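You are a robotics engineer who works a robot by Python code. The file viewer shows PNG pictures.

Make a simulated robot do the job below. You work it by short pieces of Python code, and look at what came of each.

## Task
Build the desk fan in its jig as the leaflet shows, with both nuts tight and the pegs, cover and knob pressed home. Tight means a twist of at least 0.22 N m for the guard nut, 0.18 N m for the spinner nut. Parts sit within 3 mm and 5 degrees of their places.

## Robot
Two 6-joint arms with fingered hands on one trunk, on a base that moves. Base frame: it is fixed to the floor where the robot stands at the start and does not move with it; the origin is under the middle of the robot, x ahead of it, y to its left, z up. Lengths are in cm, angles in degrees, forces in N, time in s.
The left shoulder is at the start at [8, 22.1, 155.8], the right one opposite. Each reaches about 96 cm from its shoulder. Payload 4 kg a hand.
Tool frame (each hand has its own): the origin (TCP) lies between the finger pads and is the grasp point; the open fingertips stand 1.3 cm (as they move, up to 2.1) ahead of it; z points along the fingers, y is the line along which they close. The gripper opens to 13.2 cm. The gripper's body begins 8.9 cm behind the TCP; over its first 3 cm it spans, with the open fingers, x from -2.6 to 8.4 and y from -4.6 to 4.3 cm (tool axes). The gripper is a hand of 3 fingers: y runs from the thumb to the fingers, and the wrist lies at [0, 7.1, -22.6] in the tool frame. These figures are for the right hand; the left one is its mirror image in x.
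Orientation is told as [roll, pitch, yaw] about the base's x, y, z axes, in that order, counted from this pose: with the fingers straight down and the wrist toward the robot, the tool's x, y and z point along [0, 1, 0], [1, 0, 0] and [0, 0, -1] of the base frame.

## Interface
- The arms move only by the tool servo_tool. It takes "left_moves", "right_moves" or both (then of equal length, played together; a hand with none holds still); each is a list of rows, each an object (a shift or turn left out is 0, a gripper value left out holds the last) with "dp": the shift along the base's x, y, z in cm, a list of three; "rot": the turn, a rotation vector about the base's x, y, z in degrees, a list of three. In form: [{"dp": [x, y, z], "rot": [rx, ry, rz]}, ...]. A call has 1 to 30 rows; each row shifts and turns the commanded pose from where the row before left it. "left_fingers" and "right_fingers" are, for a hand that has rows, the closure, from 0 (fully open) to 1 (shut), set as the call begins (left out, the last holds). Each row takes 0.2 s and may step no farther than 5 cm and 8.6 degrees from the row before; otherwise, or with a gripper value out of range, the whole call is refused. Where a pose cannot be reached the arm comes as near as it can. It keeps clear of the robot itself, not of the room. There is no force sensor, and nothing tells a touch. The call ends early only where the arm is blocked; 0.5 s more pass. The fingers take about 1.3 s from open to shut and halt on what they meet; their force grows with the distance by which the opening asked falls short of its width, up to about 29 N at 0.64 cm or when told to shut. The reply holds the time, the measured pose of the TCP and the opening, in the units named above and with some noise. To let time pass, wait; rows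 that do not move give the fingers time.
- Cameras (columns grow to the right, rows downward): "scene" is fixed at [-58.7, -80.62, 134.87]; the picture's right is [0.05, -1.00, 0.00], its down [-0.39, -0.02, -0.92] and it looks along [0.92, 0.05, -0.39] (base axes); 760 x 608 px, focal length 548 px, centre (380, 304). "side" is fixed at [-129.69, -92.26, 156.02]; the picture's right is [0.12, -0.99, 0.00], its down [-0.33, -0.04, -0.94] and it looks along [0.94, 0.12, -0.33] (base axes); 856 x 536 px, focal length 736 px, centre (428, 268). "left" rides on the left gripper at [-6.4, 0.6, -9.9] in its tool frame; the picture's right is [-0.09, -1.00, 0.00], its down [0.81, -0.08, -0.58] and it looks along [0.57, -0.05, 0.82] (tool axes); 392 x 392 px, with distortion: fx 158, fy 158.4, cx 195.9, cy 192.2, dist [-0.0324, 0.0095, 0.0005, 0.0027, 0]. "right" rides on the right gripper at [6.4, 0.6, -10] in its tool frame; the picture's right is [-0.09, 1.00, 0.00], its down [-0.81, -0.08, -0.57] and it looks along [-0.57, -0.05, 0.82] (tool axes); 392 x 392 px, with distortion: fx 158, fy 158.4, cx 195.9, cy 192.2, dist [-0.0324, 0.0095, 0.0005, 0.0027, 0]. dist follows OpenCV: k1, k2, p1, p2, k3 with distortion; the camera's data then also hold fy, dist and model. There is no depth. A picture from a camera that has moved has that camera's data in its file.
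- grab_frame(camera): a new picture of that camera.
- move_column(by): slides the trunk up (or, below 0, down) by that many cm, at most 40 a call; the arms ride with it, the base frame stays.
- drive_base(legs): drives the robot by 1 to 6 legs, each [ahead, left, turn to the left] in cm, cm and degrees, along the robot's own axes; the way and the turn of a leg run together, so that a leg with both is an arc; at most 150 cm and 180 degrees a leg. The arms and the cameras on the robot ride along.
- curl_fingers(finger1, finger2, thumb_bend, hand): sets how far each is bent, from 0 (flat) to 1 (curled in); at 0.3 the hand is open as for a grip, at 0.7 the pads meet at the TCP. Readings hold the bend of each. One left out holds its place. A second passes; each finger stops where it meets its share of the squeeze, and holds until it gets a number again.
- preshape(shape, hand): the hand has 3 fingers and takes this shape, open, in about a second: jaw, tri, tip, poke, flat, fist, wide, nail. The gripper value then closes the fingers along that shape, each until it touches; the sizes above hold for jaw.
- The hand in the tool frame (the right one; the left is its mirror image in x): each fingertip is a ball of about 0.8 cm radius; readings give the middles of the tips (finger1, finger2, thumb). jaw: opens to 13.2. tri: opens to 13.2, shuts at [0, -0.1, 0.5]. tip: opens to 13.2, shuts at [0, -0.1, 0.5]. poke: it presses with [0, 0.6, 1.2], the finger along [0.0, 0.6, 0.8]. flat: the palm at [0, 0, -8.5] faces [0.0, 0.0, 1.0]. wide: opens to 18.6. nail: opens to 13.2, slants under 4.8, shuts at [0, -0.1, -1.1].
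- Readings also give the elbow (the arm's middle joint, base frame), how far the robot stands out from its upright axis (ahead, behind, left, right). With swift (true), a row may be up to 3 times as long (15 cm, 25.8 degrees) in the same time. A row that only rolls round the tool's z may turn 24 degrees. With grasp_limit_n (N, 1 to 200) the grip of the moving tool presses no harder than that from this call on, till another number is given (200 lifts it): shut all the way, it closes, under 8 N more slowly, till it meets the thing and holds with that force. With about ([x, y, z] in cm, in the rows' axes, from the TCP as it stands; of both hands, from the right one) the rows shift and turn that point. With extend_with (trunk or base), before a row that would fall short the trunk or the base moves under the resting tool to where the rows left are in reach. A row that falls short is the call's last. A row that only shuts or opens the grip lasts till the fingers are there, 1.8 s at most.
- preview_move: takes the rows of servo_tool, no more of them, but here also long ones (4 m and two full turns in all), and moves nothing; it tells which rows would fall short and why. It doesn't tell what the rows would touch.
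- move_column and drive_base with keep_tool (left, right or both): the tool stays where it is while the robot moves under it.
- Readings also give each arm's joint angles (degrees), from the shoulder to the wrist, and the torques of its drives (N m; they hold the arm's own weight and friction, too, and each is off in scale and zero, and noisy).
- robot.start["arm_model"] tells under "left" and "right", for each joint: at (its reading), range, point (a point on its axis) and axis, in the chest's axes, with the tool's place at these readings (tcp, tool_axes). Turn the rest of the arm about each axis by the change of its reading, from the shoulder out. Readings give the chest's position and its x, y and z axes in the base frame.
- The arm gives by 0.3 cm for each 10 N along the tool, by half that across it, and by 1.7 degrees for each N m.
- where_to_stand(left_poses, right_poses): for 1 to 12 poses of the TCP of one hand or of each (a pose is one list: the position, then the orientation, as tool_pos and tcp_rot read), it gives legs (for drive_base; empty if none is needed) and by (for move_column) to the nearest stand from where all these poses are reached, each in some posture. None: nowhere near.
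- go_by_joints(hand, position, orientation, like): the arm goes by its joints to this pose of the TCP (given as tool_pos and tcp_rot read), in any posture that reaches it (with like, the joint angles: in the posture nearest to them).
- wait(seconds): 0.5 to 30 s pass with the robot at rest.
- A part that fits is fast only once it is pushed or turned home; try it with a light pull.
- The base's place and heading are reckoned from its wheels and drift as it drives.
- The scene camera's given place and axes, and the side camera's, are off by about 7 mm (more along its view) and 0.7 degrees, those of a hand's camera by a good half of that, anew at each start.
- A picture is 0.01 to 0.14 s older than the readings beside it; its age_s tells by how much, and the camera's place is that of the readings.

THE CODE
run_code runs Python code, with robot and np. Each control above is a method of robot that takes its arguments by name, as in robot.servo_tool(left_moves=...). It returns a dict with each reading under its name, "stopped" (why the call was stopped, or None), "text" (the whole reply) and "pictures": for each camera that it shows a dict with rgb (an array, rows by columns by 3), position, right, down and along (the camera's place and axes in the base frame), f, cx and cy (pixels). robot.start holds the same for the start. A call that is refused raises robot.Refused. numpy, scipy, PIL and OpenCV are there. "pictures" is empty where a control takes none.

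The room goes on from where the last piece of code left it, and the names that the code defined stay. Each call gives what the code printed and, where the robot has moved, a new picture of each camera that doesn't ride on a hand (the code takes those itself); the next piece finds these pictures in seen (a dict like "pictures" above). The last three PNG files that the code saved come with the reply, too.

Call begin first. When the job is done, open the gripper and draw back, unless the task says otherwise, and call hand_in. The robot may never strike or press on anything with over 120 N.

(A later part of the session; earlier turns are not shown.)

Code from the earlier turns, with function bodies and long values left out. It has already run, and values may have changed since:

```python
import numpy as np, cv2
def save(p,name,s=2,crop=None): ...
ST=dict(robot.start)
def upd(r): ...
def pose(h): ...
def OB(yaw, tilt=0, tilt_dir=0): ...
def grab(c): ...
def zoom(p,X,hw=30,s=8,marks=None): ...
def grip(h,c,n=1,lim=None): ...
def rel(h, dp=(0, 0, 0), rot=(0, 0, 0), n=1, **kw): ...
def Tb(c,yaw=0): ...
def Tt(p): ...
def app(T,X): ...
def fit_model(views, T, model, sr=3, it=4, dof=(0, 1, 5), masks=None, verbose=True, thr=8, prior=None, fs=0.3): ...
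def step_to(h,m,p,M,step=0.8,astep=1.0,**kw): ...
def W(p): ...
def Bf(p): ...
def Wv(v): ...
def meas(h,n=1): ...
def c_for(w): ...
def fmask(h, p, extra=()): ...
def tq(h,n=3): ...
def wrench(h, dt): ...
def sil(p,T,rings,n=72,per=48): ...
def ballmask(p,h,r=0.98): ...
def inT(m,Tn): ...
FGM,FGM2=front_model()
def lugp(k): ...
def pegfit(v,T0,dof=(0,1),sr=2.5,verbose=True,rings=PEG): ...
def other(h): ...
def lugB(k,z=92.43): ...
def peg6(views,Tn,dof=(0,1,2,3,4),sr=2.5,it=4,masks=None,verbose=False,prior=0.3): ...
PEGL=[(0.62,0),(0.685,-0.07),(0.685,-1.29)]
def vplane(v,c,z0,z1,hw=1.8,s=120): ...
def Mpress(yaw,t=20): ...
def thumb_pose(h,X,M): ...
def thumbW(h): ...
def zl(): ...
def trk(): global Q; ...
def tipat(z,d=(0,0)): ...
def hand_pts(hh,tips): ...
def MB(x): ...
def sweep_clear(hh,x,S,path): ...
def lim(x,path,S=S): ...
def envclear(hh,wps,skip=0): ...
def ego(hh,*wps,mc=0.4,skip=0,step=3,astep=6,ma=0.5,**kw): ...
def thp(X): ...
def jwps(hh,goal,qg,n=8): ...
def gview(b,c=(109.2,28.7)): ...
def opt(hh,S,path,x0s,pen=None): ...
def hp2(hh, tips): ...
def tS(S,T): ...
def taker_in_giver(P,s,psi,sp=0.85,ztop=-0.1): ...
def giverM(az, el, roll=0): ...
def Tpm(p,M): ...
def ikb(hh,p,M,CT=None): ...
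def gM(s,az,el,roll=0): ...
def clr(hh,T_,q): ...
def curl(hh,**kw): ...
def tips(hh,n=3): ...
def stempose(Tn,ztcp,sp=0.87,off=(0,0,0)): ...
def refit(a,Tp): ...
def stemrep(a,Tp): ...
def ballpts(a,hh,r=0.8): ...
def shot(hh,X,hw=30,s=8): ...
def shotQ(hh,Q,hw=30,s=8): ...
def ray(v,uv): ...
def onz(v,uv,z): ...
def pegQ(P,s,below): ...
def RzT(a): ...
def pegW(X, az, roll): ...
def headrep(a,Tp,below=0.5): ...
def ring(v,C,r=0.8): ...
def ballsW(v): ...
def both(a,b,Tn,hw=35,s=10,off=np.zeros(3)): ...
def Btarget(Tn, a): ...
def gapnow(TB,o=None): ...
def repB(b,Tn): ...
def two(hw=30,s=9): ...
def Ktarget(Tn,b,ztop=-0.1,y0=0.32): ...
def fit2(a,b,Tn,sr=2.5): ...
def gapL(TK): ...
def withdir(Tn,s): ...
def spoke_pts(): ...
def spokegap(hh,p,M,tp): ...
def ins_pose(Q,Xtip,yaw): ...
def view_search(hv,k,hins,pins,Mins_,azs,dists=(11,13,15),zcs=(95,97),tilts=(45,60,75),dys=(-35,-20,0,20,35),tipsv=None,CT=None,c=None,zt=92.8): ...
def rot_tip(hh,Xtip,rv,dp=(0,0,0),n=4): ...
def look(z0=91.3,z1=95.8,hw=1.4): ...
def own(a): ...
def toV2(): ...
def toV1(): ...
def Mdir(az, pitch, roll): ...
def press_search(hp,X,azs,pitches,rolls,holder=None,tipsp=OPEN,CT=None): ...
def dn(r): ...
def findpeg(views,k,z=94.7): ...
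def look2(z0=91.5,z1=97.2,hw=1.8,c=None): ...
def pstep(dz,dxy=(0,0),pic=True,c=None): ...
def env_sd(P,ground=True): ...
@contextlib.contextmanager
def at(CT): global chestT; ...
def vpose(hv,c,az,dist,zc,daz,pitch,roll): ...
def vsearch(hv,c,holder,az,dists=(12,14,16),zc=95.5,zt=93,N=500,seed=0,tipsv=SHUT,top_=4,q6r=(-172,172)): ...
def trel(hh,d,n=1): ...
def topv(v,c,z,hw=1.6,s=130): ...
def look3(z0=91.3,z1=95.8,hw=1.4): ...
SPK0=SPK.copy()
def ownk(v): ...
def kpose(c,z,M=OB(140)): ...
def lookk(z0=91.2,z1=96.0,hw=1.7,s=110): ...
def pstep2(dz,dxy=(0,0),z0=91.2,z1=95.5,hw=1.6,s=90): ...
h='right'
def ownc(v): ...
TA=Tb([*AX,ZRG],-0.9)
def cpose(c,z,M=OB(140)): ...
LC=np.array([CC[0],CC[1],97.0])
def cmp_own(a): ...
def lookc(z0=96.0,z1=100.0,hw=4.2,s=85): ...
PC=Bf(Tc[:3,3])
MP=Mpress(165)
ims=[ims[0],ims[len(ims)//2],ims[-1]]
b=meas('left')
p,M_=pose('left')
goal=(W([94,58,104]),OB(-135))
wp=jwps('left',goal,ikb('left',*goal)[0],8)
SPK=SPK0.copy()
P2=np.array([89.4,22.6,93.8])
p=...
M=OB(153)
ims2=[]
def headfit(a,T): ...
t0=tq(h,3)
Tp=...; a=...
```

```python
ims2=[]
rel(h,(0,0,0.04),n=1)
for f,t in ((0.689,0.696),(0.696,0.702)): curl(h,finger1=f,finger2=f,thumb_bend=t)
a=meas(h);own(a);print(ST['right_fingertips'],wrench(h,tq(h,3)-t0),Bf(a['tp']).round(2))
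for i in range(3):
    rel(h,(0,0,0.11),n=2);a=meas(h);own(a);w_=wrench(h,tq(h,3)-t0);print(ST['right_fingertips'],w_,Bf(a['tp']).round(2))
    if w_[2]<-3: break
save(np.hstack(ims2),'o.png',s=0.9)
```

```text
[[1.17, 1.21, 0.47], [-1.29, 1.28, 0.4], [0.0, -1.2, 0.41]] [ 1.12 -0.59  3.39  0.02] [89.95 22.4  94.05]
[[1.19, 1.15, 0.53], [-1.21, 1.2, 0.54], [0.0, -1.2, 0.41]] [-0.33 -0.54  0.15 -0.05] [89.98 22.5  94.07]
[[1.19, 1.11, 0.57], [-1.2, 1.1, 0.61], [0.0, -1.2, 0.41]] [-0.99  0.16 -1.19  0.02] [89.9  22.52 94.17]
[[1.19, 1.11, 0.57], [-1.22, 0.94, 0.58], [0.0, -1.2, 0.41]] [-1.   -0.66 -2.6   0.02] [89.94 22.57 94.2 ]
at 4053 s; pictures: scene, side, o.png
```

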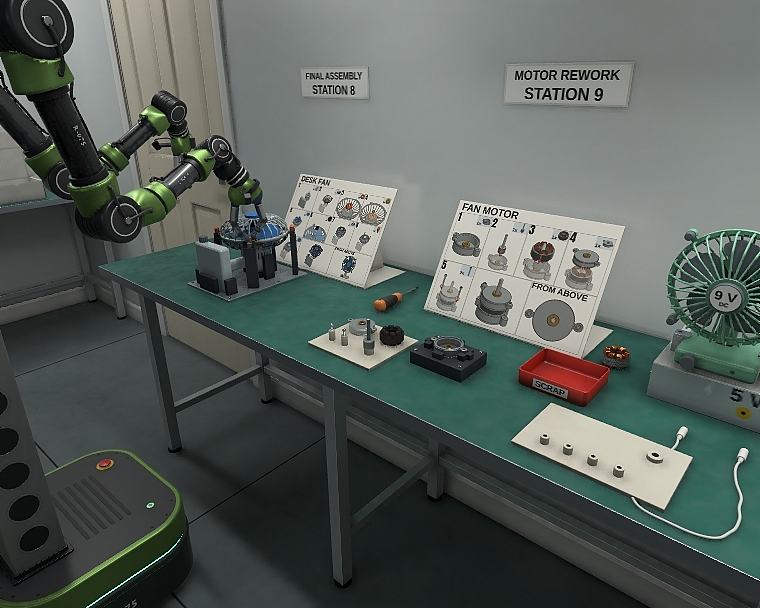

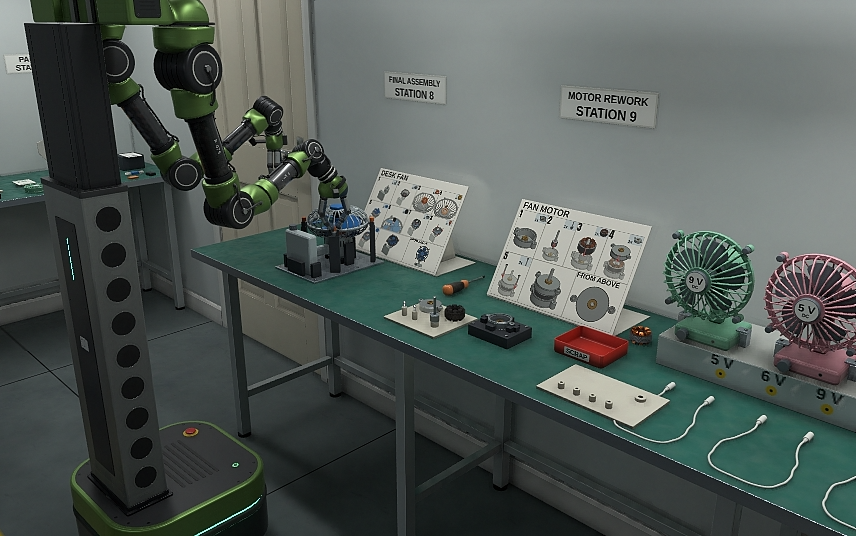

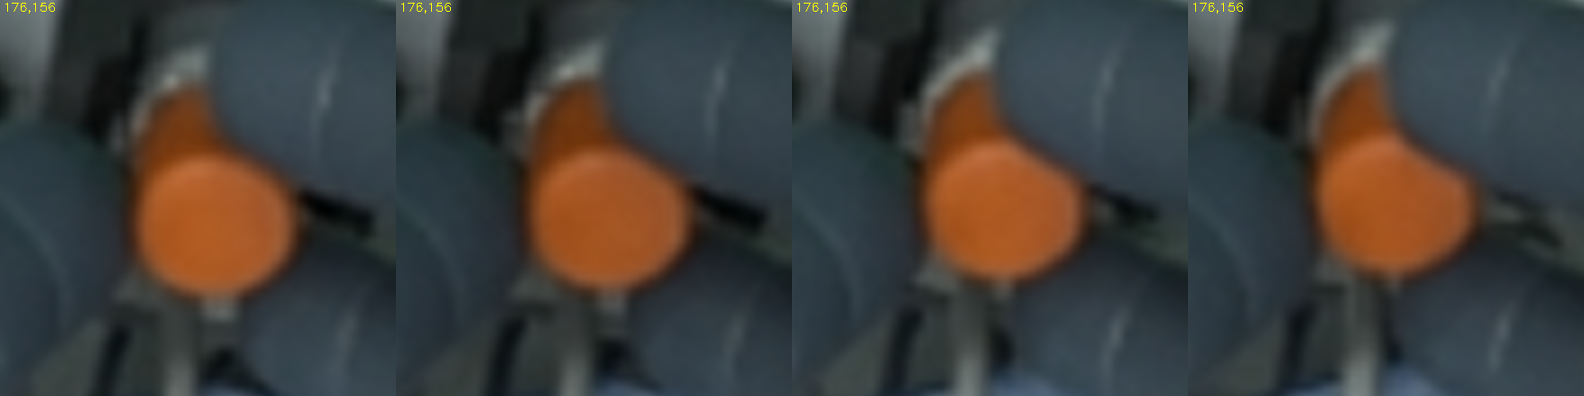

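```python
curl(h,finger1=0.68,finger2=0.68,thumb_bend=0.682);rel(h,(0,0,1.2),n=4);rel(h,(0,0,3),n=3)
a=meas(h);Tg=fit_model([a],TA,FGM2,sr=2.5,dof=(0,1,5),masks=[fmask('right',a)]);LG=[Bf(app(Tg,np.array([lugp(j)]))[0]) for j in range(4)];print(np.round(LG,2))
TPc={'right':[[1.2,1.3,0.5],[-1.2,1.3,0.55],[0,-1.2,0.4]],'left':[[-1.2,1.3,0.5],[1.2,1.3,0.55],[0,-1.2,0.4]]}
SPK=SPK0.copy()
for j,hh,ys in ((0,'right',range(100,125,4)),(1,'left',range(190,215,4)),(3,'left',range(232,257,4))):
    print(j,hh,end=': ')
    for yw in ys:
        M=OB(yw);p=W(lugB(j,93.7))-M@np.array([0,0.35,0.25]);q,e,mg=ikb(hh,p,M);print(yw,round(spokegap(hh,p,M,TPc[hh]),2),round(mg),round(e,1),end='; ')
    print()
```

```text
fit (array([97.28, 30.32, 91.98]), array([ 0.  ,  0.  , -0.94])) n 172 med 0.26
[[105.15  37.94  92.43]
 [ 89.66  38.19  92.43]
 [ 89.41  22.71  92.43]
 [104.89  22.45  92.43]]
0 right: 100 -0.1 10 1.1; 104 -0.07 10 0.7; 108 -0.01 10 0.4; 112 0.08 10 0.0; 116 0.18 22 0.0; 120 0.18 27 0.0; 124 0.12 31 0.0; 
1 left: 190 -0.1 30 0.0; 194 -0.07 34 0.0; 198 -0.01 34 0.0; 202 0.08 32 0.0; 206 0.18 30 0.0; 210 0.17 28 0.0; 214 0.11 26 0.0; 
3 left: 232 0.1 10 4.8; 236 0.14 10 5.2; 240 0.21 10 5.5; 244 0.13 10 5.9; 248 0.03 10 6.2; 252 -0.04 10 6.5; 256 -0.08 10 6.8;
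at 4057 s; pictures: scene, side
```

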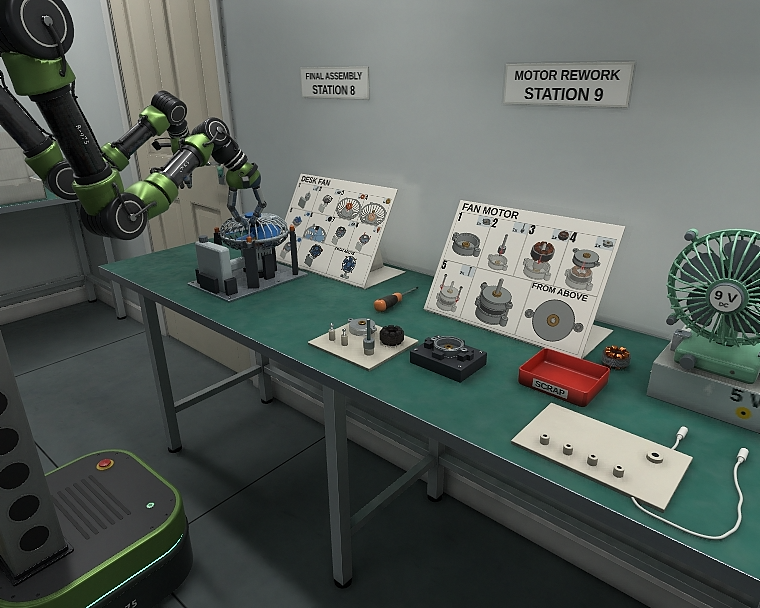

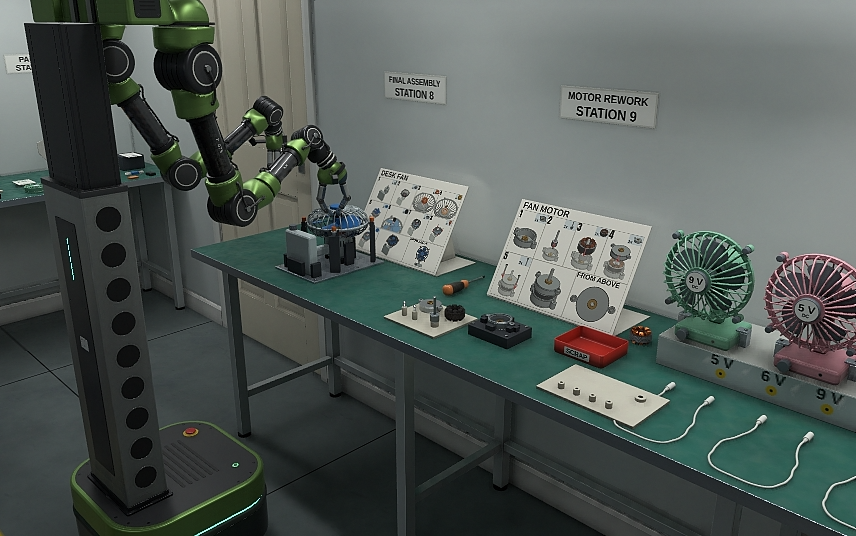

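```python
def peg_down(hh,P,yaw):
    global h,t0,ims2
    h=hh;M=OB(yaw);ims2=[];tx=np.array([-0.08,0.5,0]) if hh=='right' else np.array([0.02,0.38,0])
    ego(h,(W([P[0],P[1],97.5])-M@np.array([0,0.35,0]),M),step=1.5)
    a=meas(h);Tp=headfit(a,Tb(P));Tp=headfit(a,Tp);print(Bf(Tp[:3,3]).round(2))
    assert np.linalg.norm(Bf(Tp[:3,3])-P)<0.6
    for zz in (2.0,1.3):
        step_to(h,a,Tp[:3,3]-M@(tx+[0,0,zz]),M,step=0.6,astep=2);a=meas(h);Tp=headfit(a,Tp);print(inT(a,Tp)[:3,3].round(2),Bf(Tp[:3,3]).round(2))
    t0=tq(h,3)
    for zz in (0.8,0.55,0.35,0.2):
        step_to(h,a,Tp[:3,3]-M@(tx+[0,0,zz]),M,step=0.2);a=meas(h);Tp=headfit(a,Tp);w_=wrench(h,tq(h,2)-t0);print(inT(a,Tp)[:3,3].round(2),w_);own(a)
        if w_[2]>1.6 or np.linalg.norm(w_[:2])>1.8: break
    save(np.hstack(ims2[-4:]),'o.png',s=0.9)
def peg_pull():
    global ims2
    ims2=[];rel(h,(0,0,0.04),n=1)
    for f,t in ((0.689,0.696),(0.696,0.702)): curl(h,finger1=f,finger2=f,thumb_bend=t)
    a=meas(h);own(a);print(ST[h+'_fingertips'],wrench(h,tq(h,3)-t0),Bf(a['tp']).round(2))
    for i in range(3):
        rel(h,(0,0,0.11),n=2);a=meas(h);own(a);w_=wrench(h,tq(h,3)-t0);print(ST[h+'_fingertips'],w_,Bf(a['tp']).round(2))
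        if w_[2]<-3: break
    save(np.hstack(ims2),'o.png',s=0.9)
def peg_off():
    curl(h,finger1=0.68,finger2=0.68,thumb_bend=0.682);rel(h,(0,0,1.2),n=4);rel(h,(0,0,3),n=3)
p,M_=pose('left');ego('left',(W([90,66,104]),OB(-135)))
ego('right',(W([90,24,102]),OB(145)),(W([102,35,102]),OB(125)),step=2,astep=4)
peg_down('right',np.array([105.25,37.98,93.6]),118)
```

```text
hand 19.10 arm 24.96 margin 19 err 0.00 gap 19.9
hand 3.11 arm 17.00 margin 18 err 0.00 gap 14.1
hand 1.54 arm 13.58 margin 22 err 0.00 gap 13.7
[105.26  38.03  93.6 ]
[-0.37  0.5   2.07] [105.37  38.    93.6 ]
[-0.16  0.52  1.37] [105.46  38.12  93.6 ]
[-0.02  0.49  0.74] [-0.37  0.13 -0.52 -0.  ]
[-0.02  0.47  0.48] [0.03 0.23 0.09 0.01]
[-0.01  0.56  0.32] [ 0.16  0.75 -0.19  0.01]
[-0.16  0.46  0.37] [ 0.83  0.3   0.06 -0.01]
at 4078 s; pictures: scene, side, o.png
```

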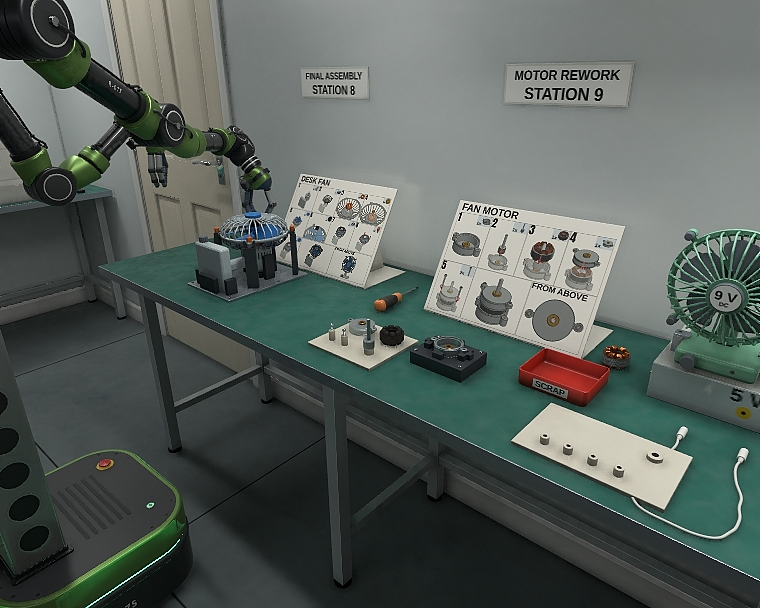

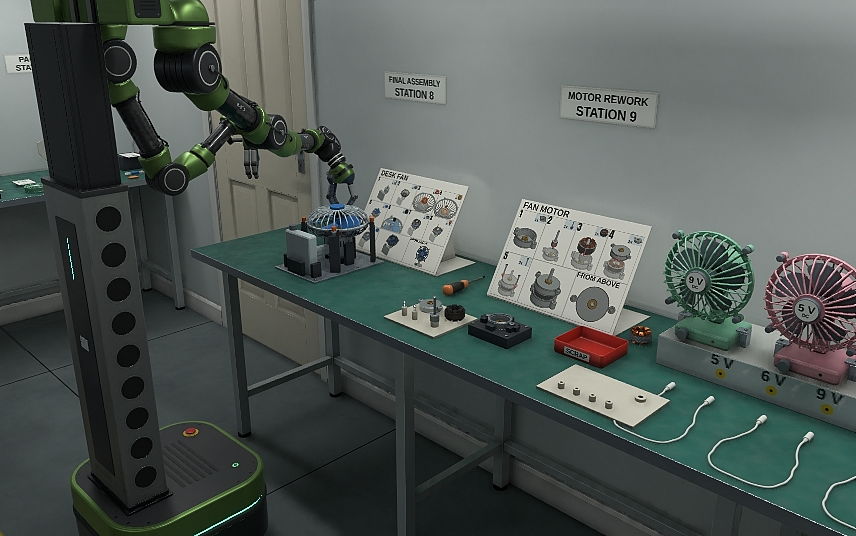

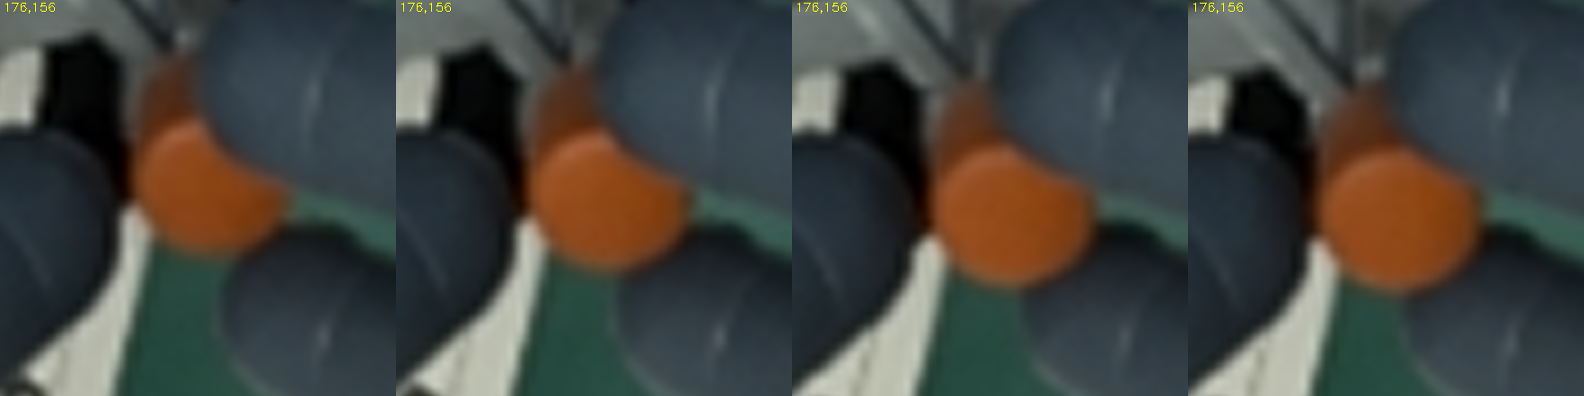

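```python
for i in range(2):
    rel(h,(0,0,-0.1),n=2);w_=wrench(h,tq(h,2)-t0);print(w_)
    if w_[2]>1.6: break
peg_pull()
```

```text
[-0.13 -0.32  2.62  0.02]
[[1.13, 1.08, 0.49], [-1.2, 1.08, 0.55], [-0.01, -1.27, 0.38]] [ 0.07 -0.39  2.87  0.04] [105.52  37.6   93.9 ]
[[1.18, 1.02, 0.46], [-1.21, 0.94, 0.51], [-0.01, -1.27, 0.38]] [-0.69 -0.26  0.36  0.04] [105.46  37.63  93.95]
[[1.23, 0.99, 0.47], [-1.15, 1.03, 0.62], [-0.1, -1.12, 0.49]] [ 0.71 -0.17  0.01  0.01] [105.5   37.72  94.05]
[[1.21, 0.86, 0.48], [-1.18, 0.97, 0.49], [0.0, -1.09, 0.58]] [-0.26 -0.26 -0.69  0.  ] [105.57  37.67  94.16]
at 4093 s; pictures: scene, side, o.png
```

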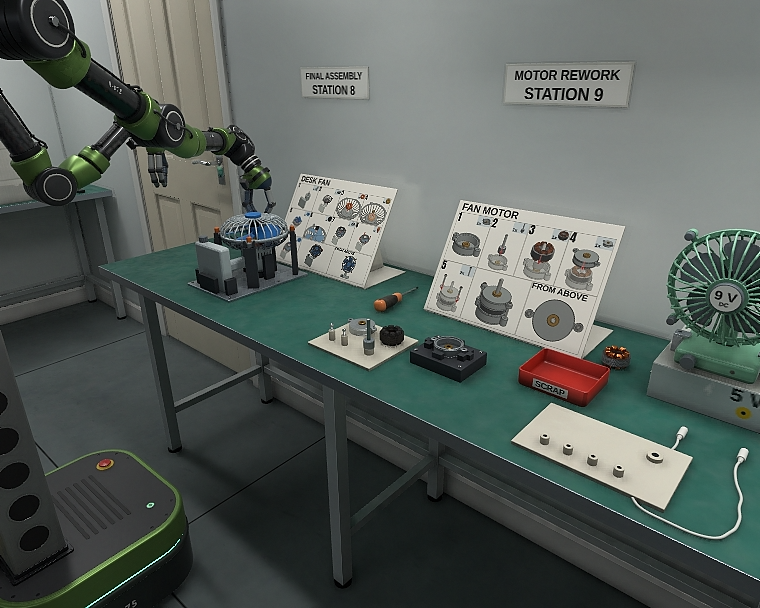

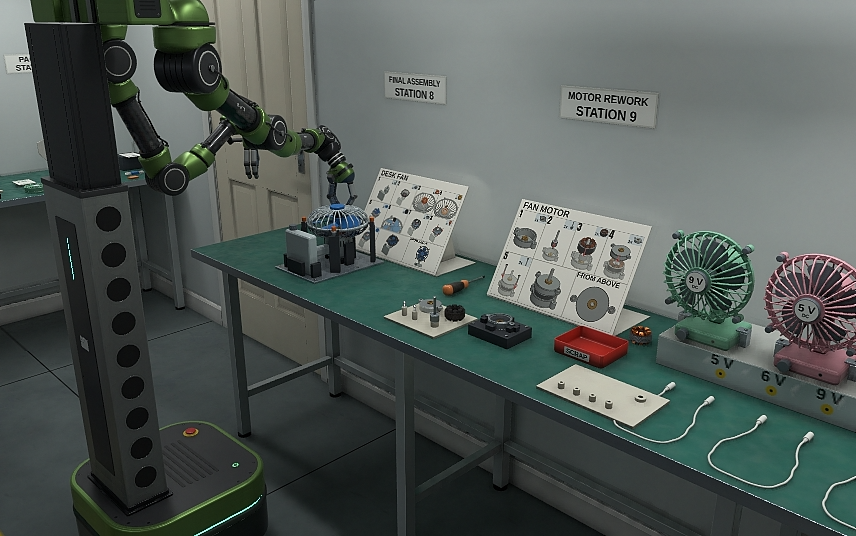

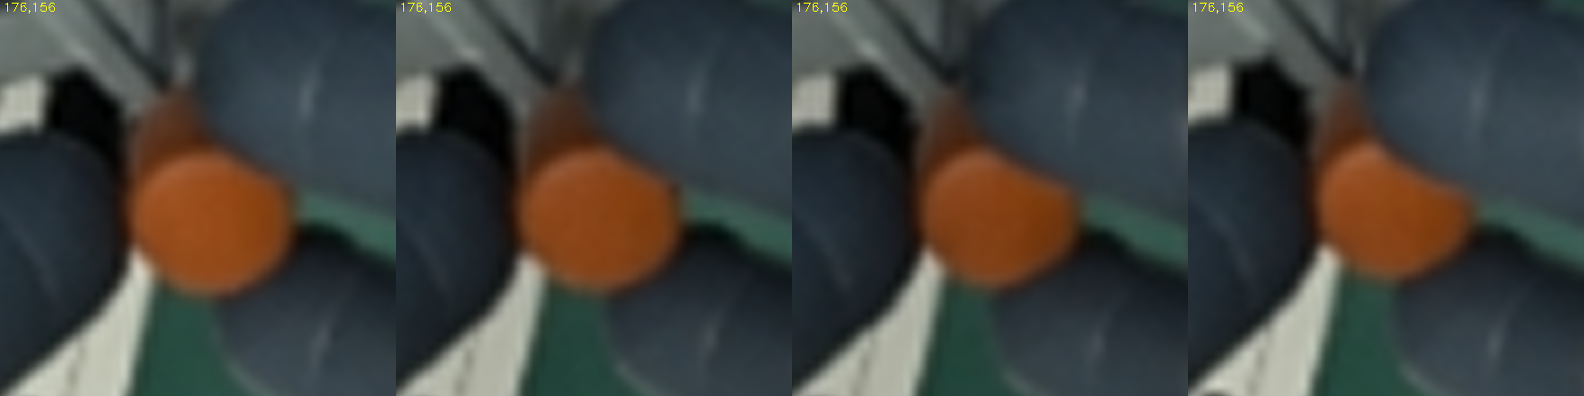

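```python
peg_off()
ego('right',(W([102,34,103]),OB(125)),(W([90,4,103]),OB(128)),step=2.5,astep=4)
h='left';grip(h,c_for(1.9),n=1,lim=200);upd(robot.servo_tool(left_moves=[{'dp':[0,0,0]}],grasp_limit_n=3))
curl(h,finger1=0.679,finger2=0.679,thumb_bend=0.682);print(ST['left_fingertips'])
ego('left',(W([88,44,102]),OB(-150)),step=2.5)
peg_down('left',np.array([89.66,38.19,93.7]),-152)
```

```text
hand 2.13 arm 16.27 margin 16 err 0.00 gap 13.9
[[-1.22, 1.35, 0.56], [1.16, 1.44, 0.51], [-0.01, -1.54, 0.41]]
hand 7.66 arm 19.52 margin 18 err 0.00 gap 19.9
hand 1.55 arm 13.58 margin 21 err 0.00 gap 14.7
[89.84 38.1  93.7 ]
[0.09 0.4  1.97] [89.82 38.09 93.7 ]
[-0.02  0.42  1.24] [89.85 38.19 93.7 ]
[0.1  0.29 0.89] [ 0.11 -0.05 -0.03 -0.04]
[-0.04  0.35  0.52] [-0.32  0.15  1.15 -0.02]
[0.1  0.43 0.3 ] [-0.12 -0.3   0.56  0.  ]
[0.04 0.38 0.23] [-0.1  -0.19  0.38  0.05]
at 4123 s; pictures: scene, side, o.png
```

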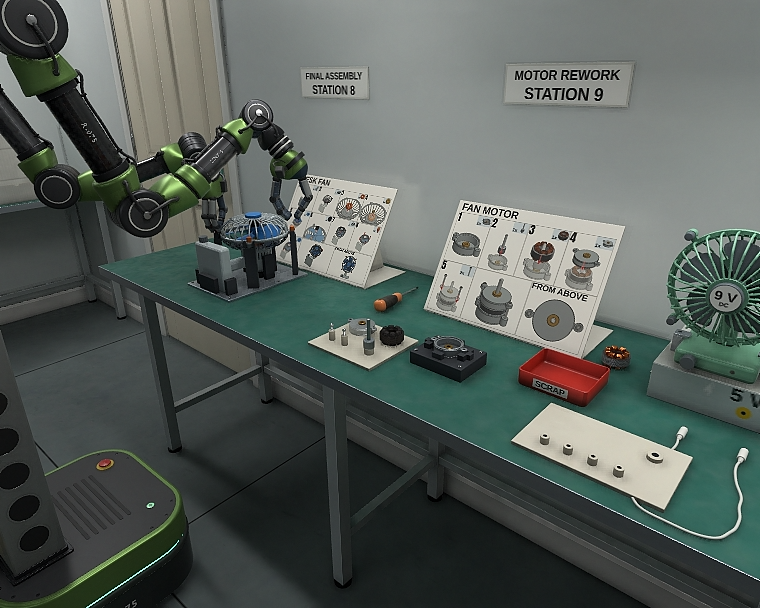

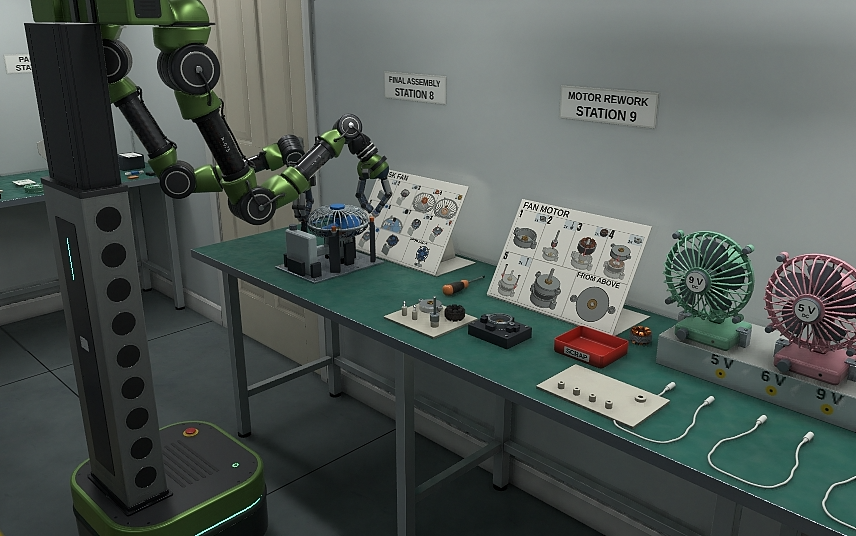

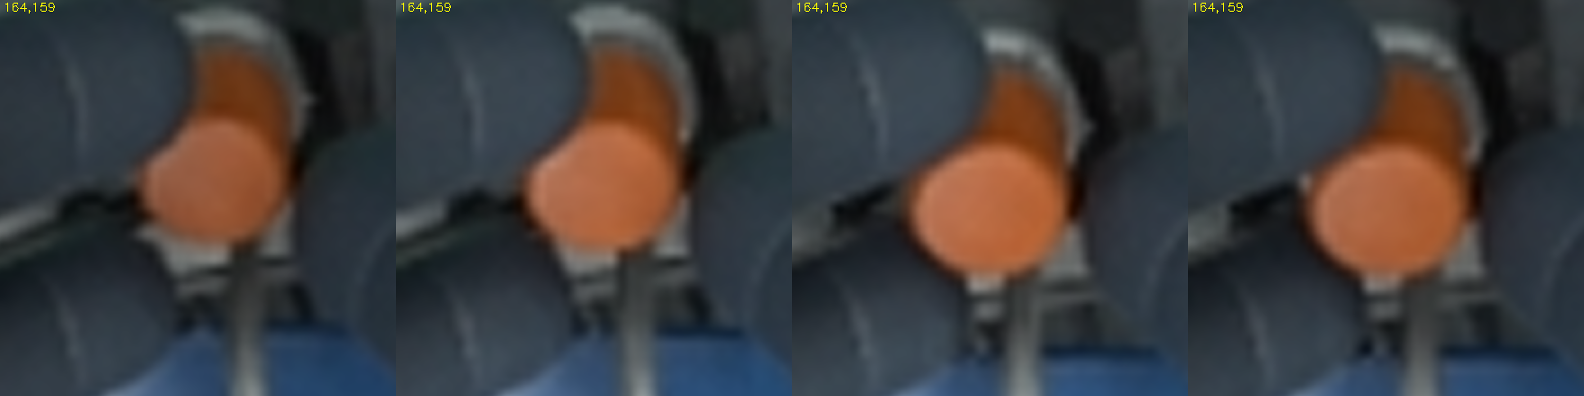

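```python
for i in range(1):
    rel(h,(0,0,-0.1),n=2);w_=wrench(h,tq(h,2)-t0);print(w_)
peg_pull()
```

```text
[0.64 0.43 2.32 0.01]
[[-1.21, 1.01, 0.51], [1.21, 1.03, 0.51], [0.02, -1.04, 0.41]] [ 0.66  0.16  3.2  -0.03] [90.27 38.25 93.85]
[[-1.16, 0.94, 0.49], [1.21, 1.03, 0.51], [0.01, -1.14, 0.51]] [ 0.27  0.74  0.83 -0.02] [90.28 38.35 94.03]
[[-1.19, 0.96, 0.66], [1.21, 1.03, 0.51], [0.01, -0.91, 0.33]] [-0.43  0.26  0.71 -0.03] [90.26 38.3  94.23]
[[-1.16, 1.04, 0.6], [1.21, 1.03, 0.51], [0.01, -0.91, 0.33]] [-0.94  0.42 -0.41 -0.04] [90.25 38.28 94.25]
at 4138 s; pictures: scene, side, o.png
```

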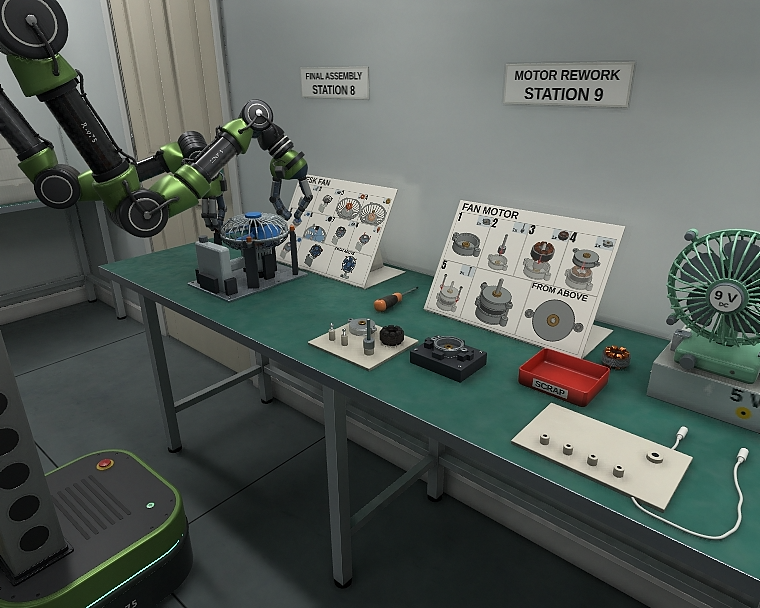

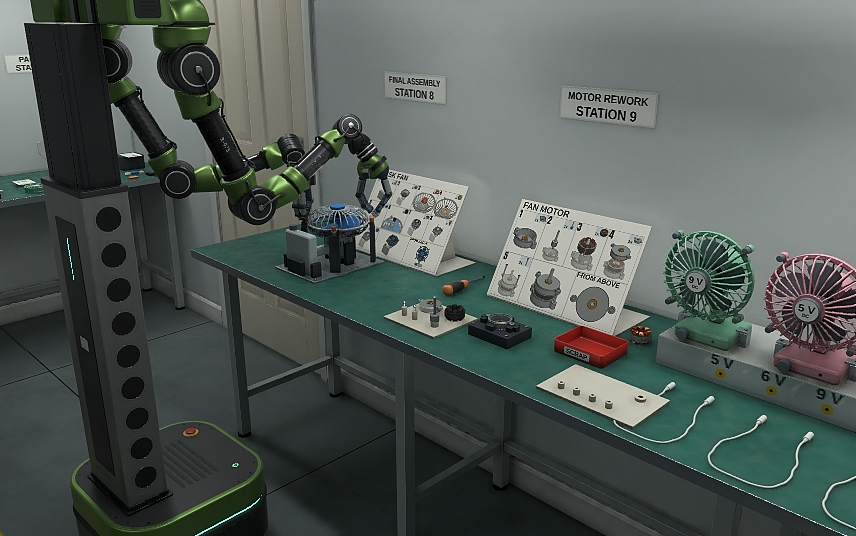

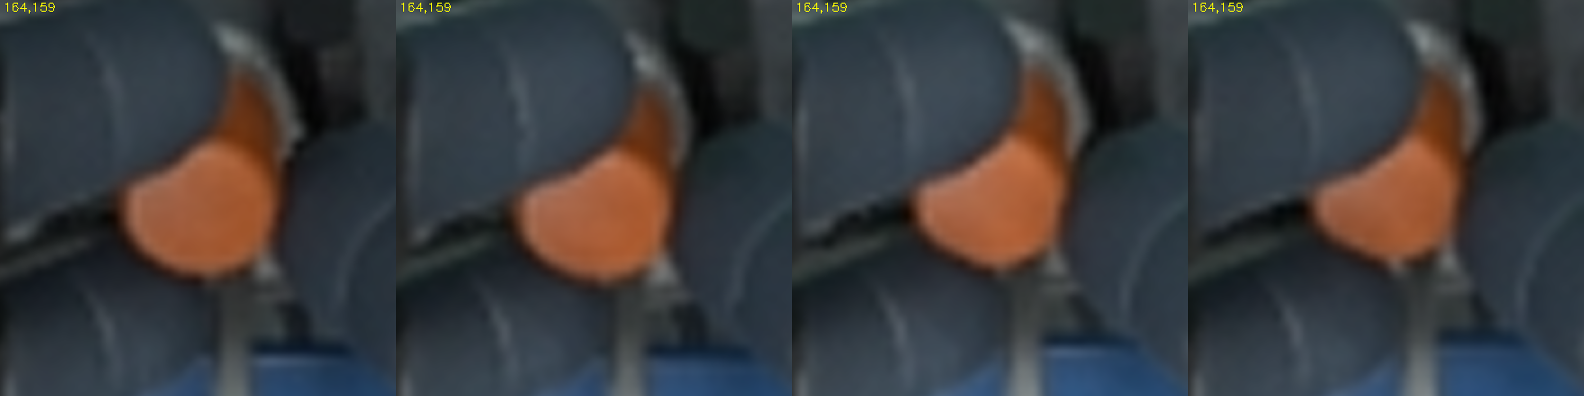

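```python
peg_off()
a=meas(h);Tp=headfit(a,Tb([89.8,38.15,93.7]));P1=Bf(Tp[:3,3]);print(P1)
def press_setup(hh,P,yaw):
    global h,MP,ims,LC
    h=hh;MP=Mpress(yaw);ty=np.array([np.cos(np.radians(yaw)),np.sin(np.radians(yaw)),0])
    p,M_=pose(h);b_=Bf(p)
    if b_[2]<102: ego(h,(W([b_[0],b_[1],102.5]),M_),step=2,skip=3)
    grip(h,0.0,n=1,lim=200)
    ego(h,thumb_pose(h,W([P[0],P[1],100]),MP),step=2,astep=5)
    ego(h,thumb_pose(h,W([P[0],P[1],P[2]+3.0]),MP),step=1.0,astep=4,skip=3)
    a=meas(h);Tp=peg6([a],Tb(P),dof=(0,1),sr=3,it=4,masks=[ballmask(a,h,0.9)],prior=0.5);X=Bf(Tp[:3,3]);print('head',X.round(2),'thumb',Bf(app(Tt(a),np.array([ST[h+'_fingertips'][2]]))[0]).round(2))
    X=(X+P)/2;step_to(h,a,*thumb_pose(h,W([X[0],X[1],P[2]+1.3]),MP),step=0.6)
    a=meas(h);LC=X;return a
a=press_setup('left',P1,-150)
b=meas('right')
save(np.hstack([vplane(a,LC,91.5,96.5,hw=1.6,s=110),vplane(b,LC,91.5,96.5,hw=1.6,s=110)]),'v.png',s=1)
```

```text
[89.954 38.134 93.7  ]
hand 3.55 arm 18.41 margin 19 err 0.00 gap 14.6
hand 4.18 arm 18.75 margin 4 err 0.00 gap 14.9
hand 3.83 arm 15.53 margin 9 err 0.00 gap 15.0
head [90.02 38.11 93.7 ] thumb [90.   38.16 96.69]
at 4150 s; pictures: scene, side, v.png
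```

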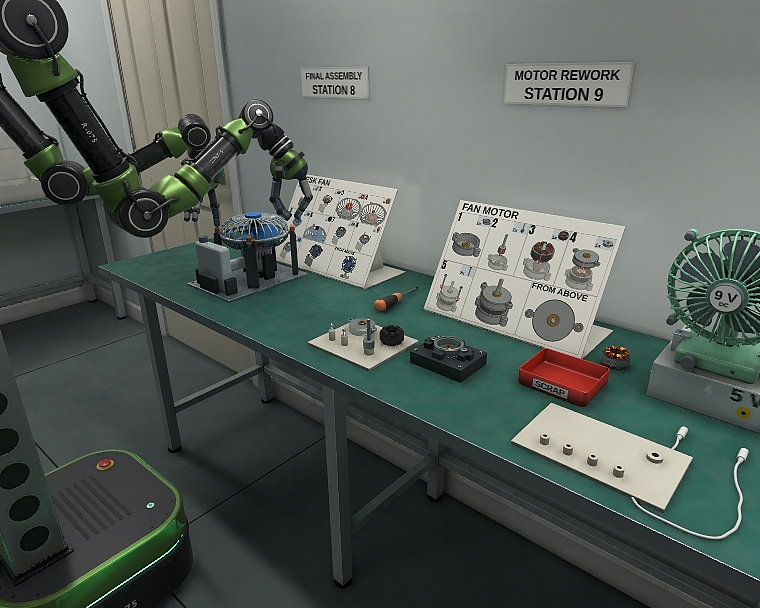

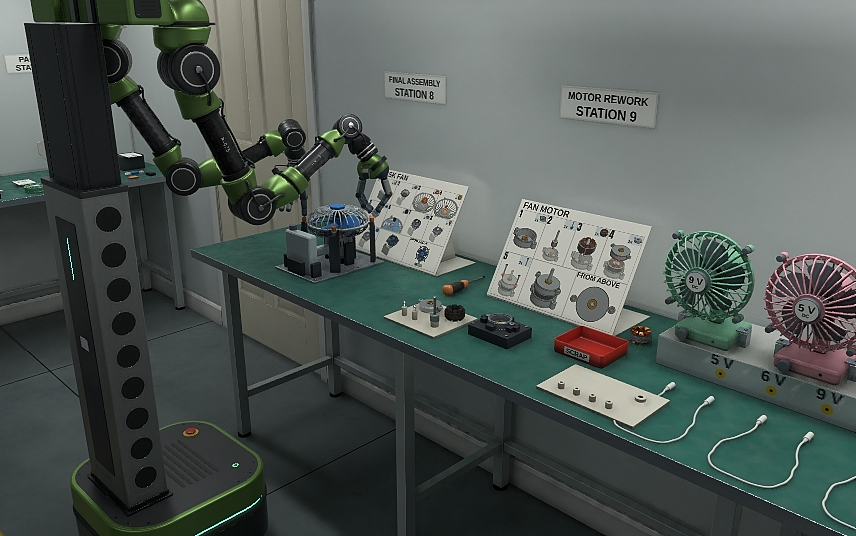

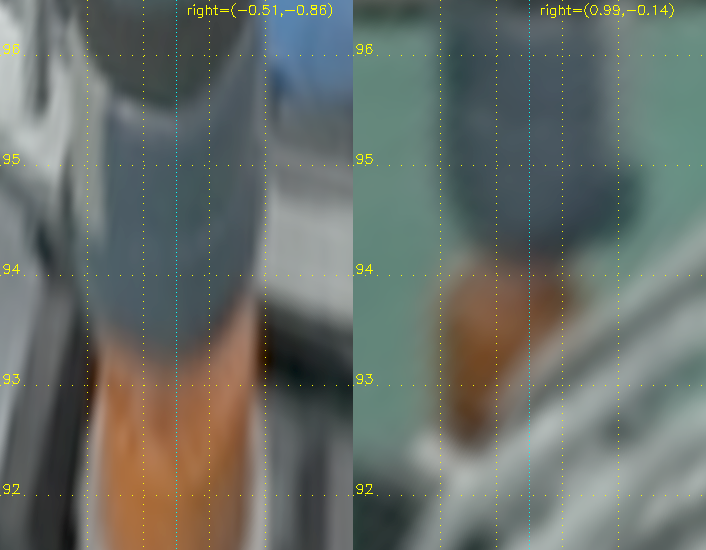

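```python
def press_go(yaw,F=27):
    global t0,ims
    ty=np.array([np.cos(np.radians(yaw)),np.sin(np.radians(yaw)),0]);t0=tq(h,3);tot=np.zeros(3);ims=[];w_=np.zeros(4)
    for i in range(12):
        d=np.array([0,0,-0.3])+(0.055*ty if w_[2]>1.5 else 0);rel(h,d,n=2);tot+=d;w_=wrench(h,tq(h,2)-t0);X=Bf(thumbW(h));print(w_,X.round(2))
        if w_[2]>F or np.linalg.norm(w_[:2])>7 or X[2]<LC[2]+0.1: break
    a=grab(h);b=grab(other(h));ims+=[vplane(v,LC,91.5,96.5,hw=1.6,s=90) for v in (a,b)]
    rel(h,-tot,n=5);rel(h,(0,0,3),n=3);a=meas(h);b=grab(other(h));ims+=[vplane(v,LC,91.5,96.5,hw=1.6,s=90) for v in (a,b)]
    save(np.hstack(ims),'v.png',s=1)
rel(h,(-0.17,0.08,0),n=1);press_go(-150)
```

```text
[ 0.09 -0.02  0.26 -0.01] [89.82 38.11 94.79]
[0.59 0.91 2.94 0.05] [89.78 38.12 94.68]
[ 1.23  0.85  6.08 -0.04] [89.85 38.11 94.34]
[1.45 1.11 7.48 0.  ] [89.72 38.11 94.2 ]
[ 2.1   1.13  9.49 -0.01] [89.79 38.16 94.09]
[ 2.64  1.59 15.92 -0.03] [89.76 38.01 94.08]
[ 3.52  2.98 19.05  0.01] [89.98 38.16 93.92]
[ 4.99  3.29 23.72 -0.03] [89.88 38.02 93.78]
at 4169 s; pictures: scene, side, v.png
```

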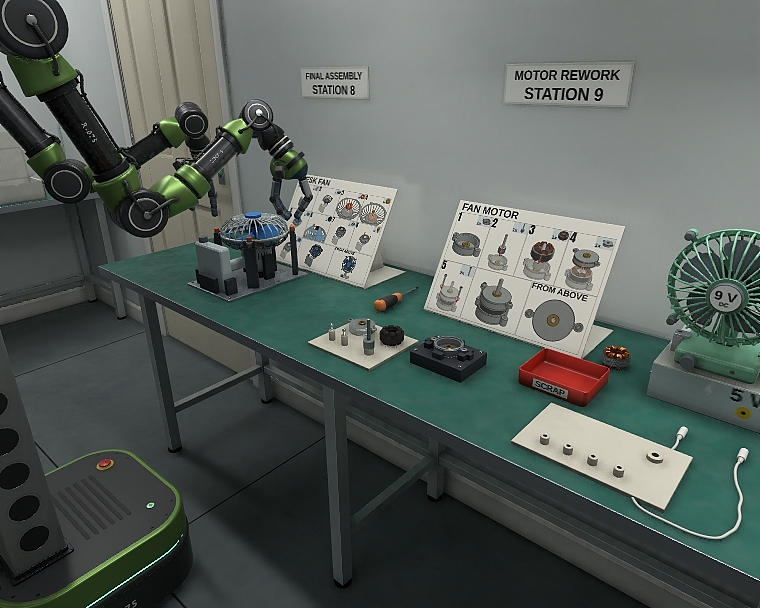

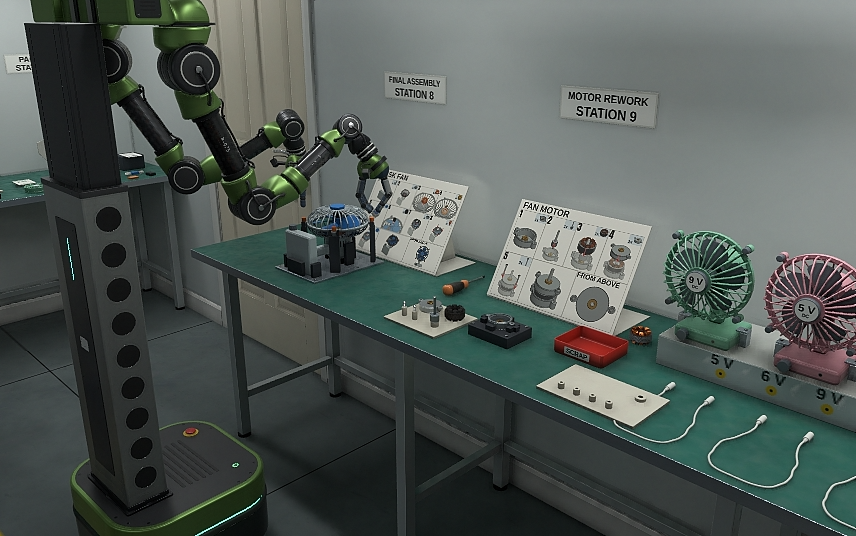

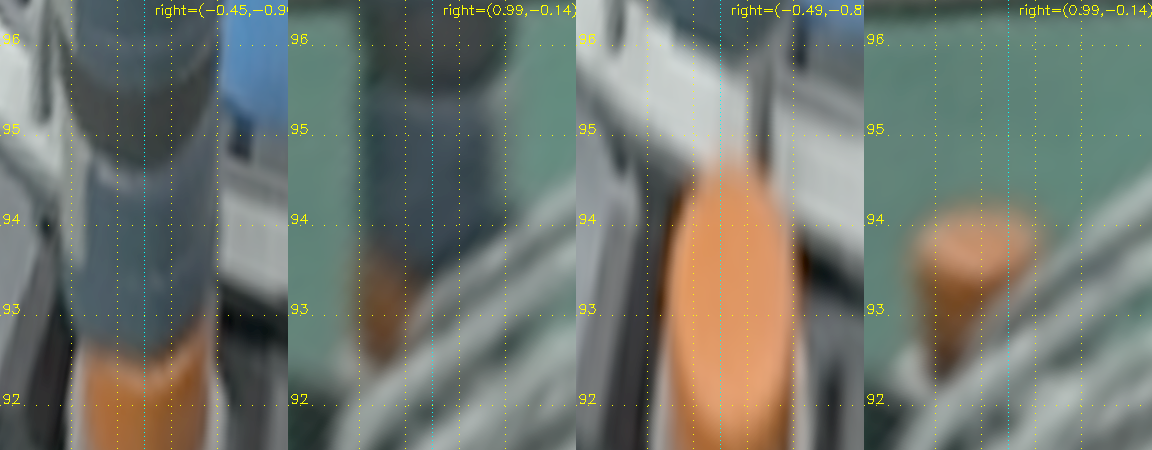

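```python
ego('left',(W([88,52,104]),OB(-140)),(W([96,60,103]),OB(-125)),step=2.5,skip=3)
h='right'
ego(h,(W([101,18,101]),OB(140)),step=2.5)
a=meas(h);Tp=headfit(a,Tb([104.95,22.4,93.6]));P3=Bf(Tp[:3,3]);print(P3);a3=a
ego(h,(W([100,24,104]),OB(145)),step=2.5)
a=press_setup('right',P3,150)
b=meas('left')
save(np.hstack([vplane(a,LC,91.5,96.5,hw=1.6,s=110),vplane(b,LC,91.5,96.5,hw=1.6,s=110),zoom(a3,W(P3),hw=25,s=11)]),'v.png',s=1)
```

```text
hand 5.96 arm 17.90 margin 7 err 0.00 gap 16.9
hand 4.93 arm 16.81 margin 23 err 0.00 gap 21.7
[105.075  22.682  93.6  ]
hand 4.78 arm 17.28 margin 25 err 0.00 gap 16.0
hand 4.28 arm 18.19 margin 17 err 0.00 gap 17.6
hand 3.89 arm 14.82 margin 22 err 0.00 gap 19.4
head [105.22  22.55  93.6 ] thumb [105.1   22.74  96.64]
at 4183 s; pictures: scene, side, v.png
```

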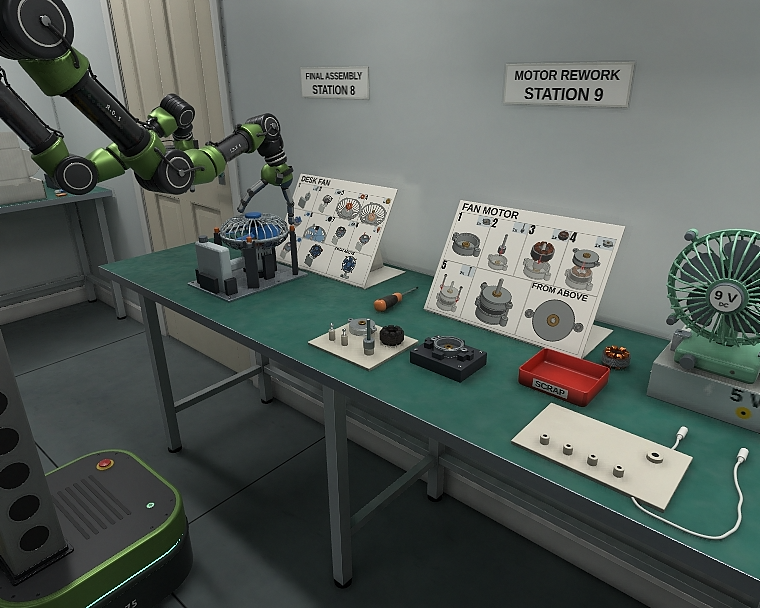

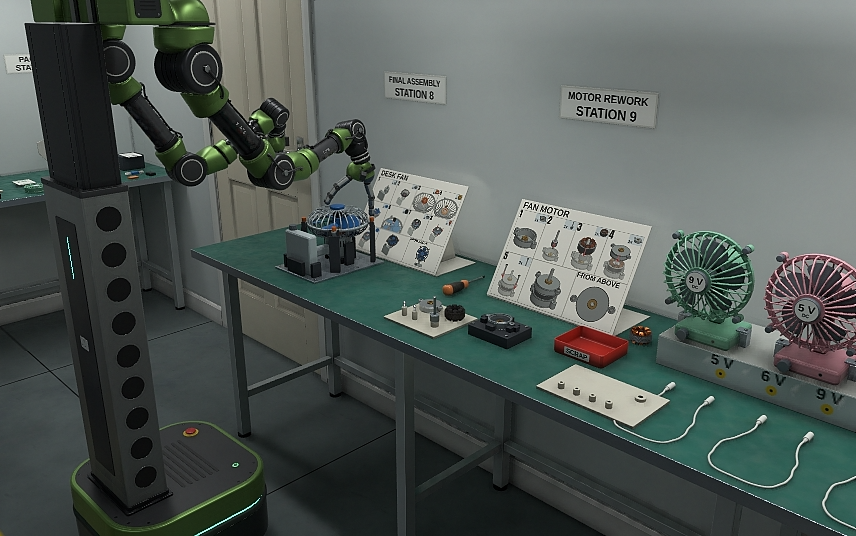

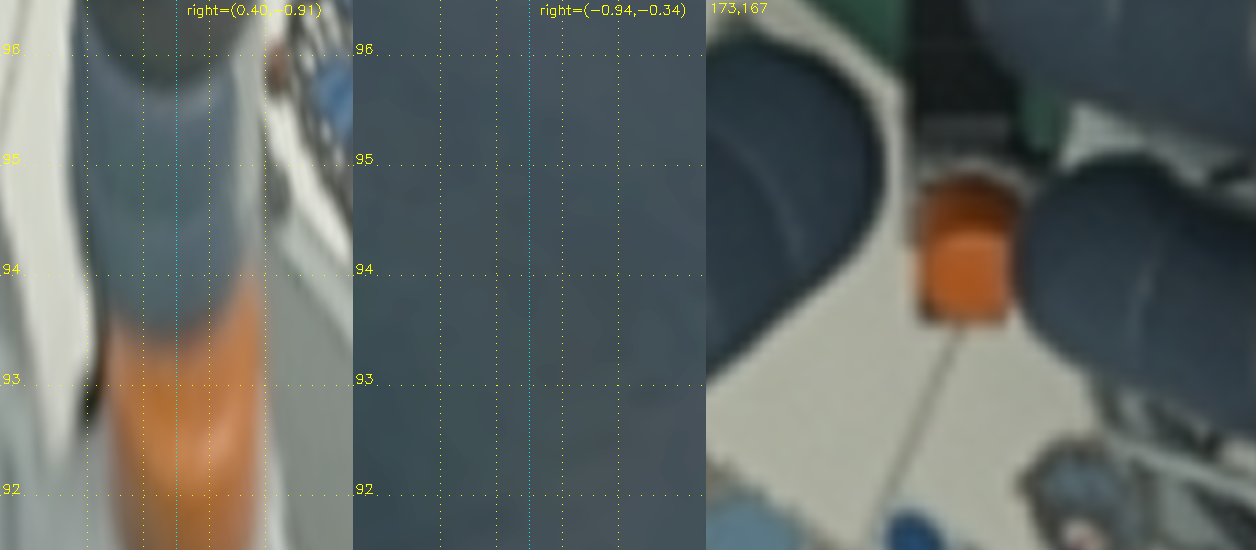

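```python
rel(h,(0,0,3),n=3);vs=[meas(h)]
for yw,dd in ((178,(0,0)),(120,(0,0))):
    ego(h,thumb_pose(h,W([P3[0],P3[1],98.5]),Mpress(yw)),step=2,astep=5);vs.append(meas(h))
ego(h,thumb_pose(h,W([P3[0]-1,P3[1]+6,101]),Mpress(150)),step=2,astep=5);vs.append(meas(h))
Tp=peg6(vs+[a3],Tb(P3),dof=(0,1,2),sr=3,it=5,masks=[ballmask(v,h,0.9) for v in vs]+[None],prior=0.2,verbose=True);P3=Bf(Tp[:3,3]);print(P3)
save(np.hstack([zoom(v,Tp[:3,3],hw=20,s=9,marks=app(Tp,sil(v,Tp,PEGL))) for v in vs]),'v.png',s=1)
```

```text
hand 2.95 arm 16.46 margin 0 err 0.00 gap 20.1
Traceback (most recent call last):
  File "code464", line 3, in <module>
    ego(h,thumb_pose(h,W([P3[0],P3[1],98.5]),Mpress(yw)),step=2,astep=5);vs.append(meas(h))
    ~~~^^^^^^^^^^^^^^^^^^^^^^^^^^^^^^^^^^^^^^^^^^^^^^^^^^^^^^^^^^^^^^^^^
  File "code250", line 14, in ego
    if c[0]<mc or c[1]<0.2 or c[2]<1 or c[3]>0.3 or g<ma: raise RuntimeError('not moved')
                                                          ^^^^^^^^^^^^^^^^^^^^^^^^^^^^^^^
RuntimeError: not moved
at 4185 s; pictures: scene, side
```

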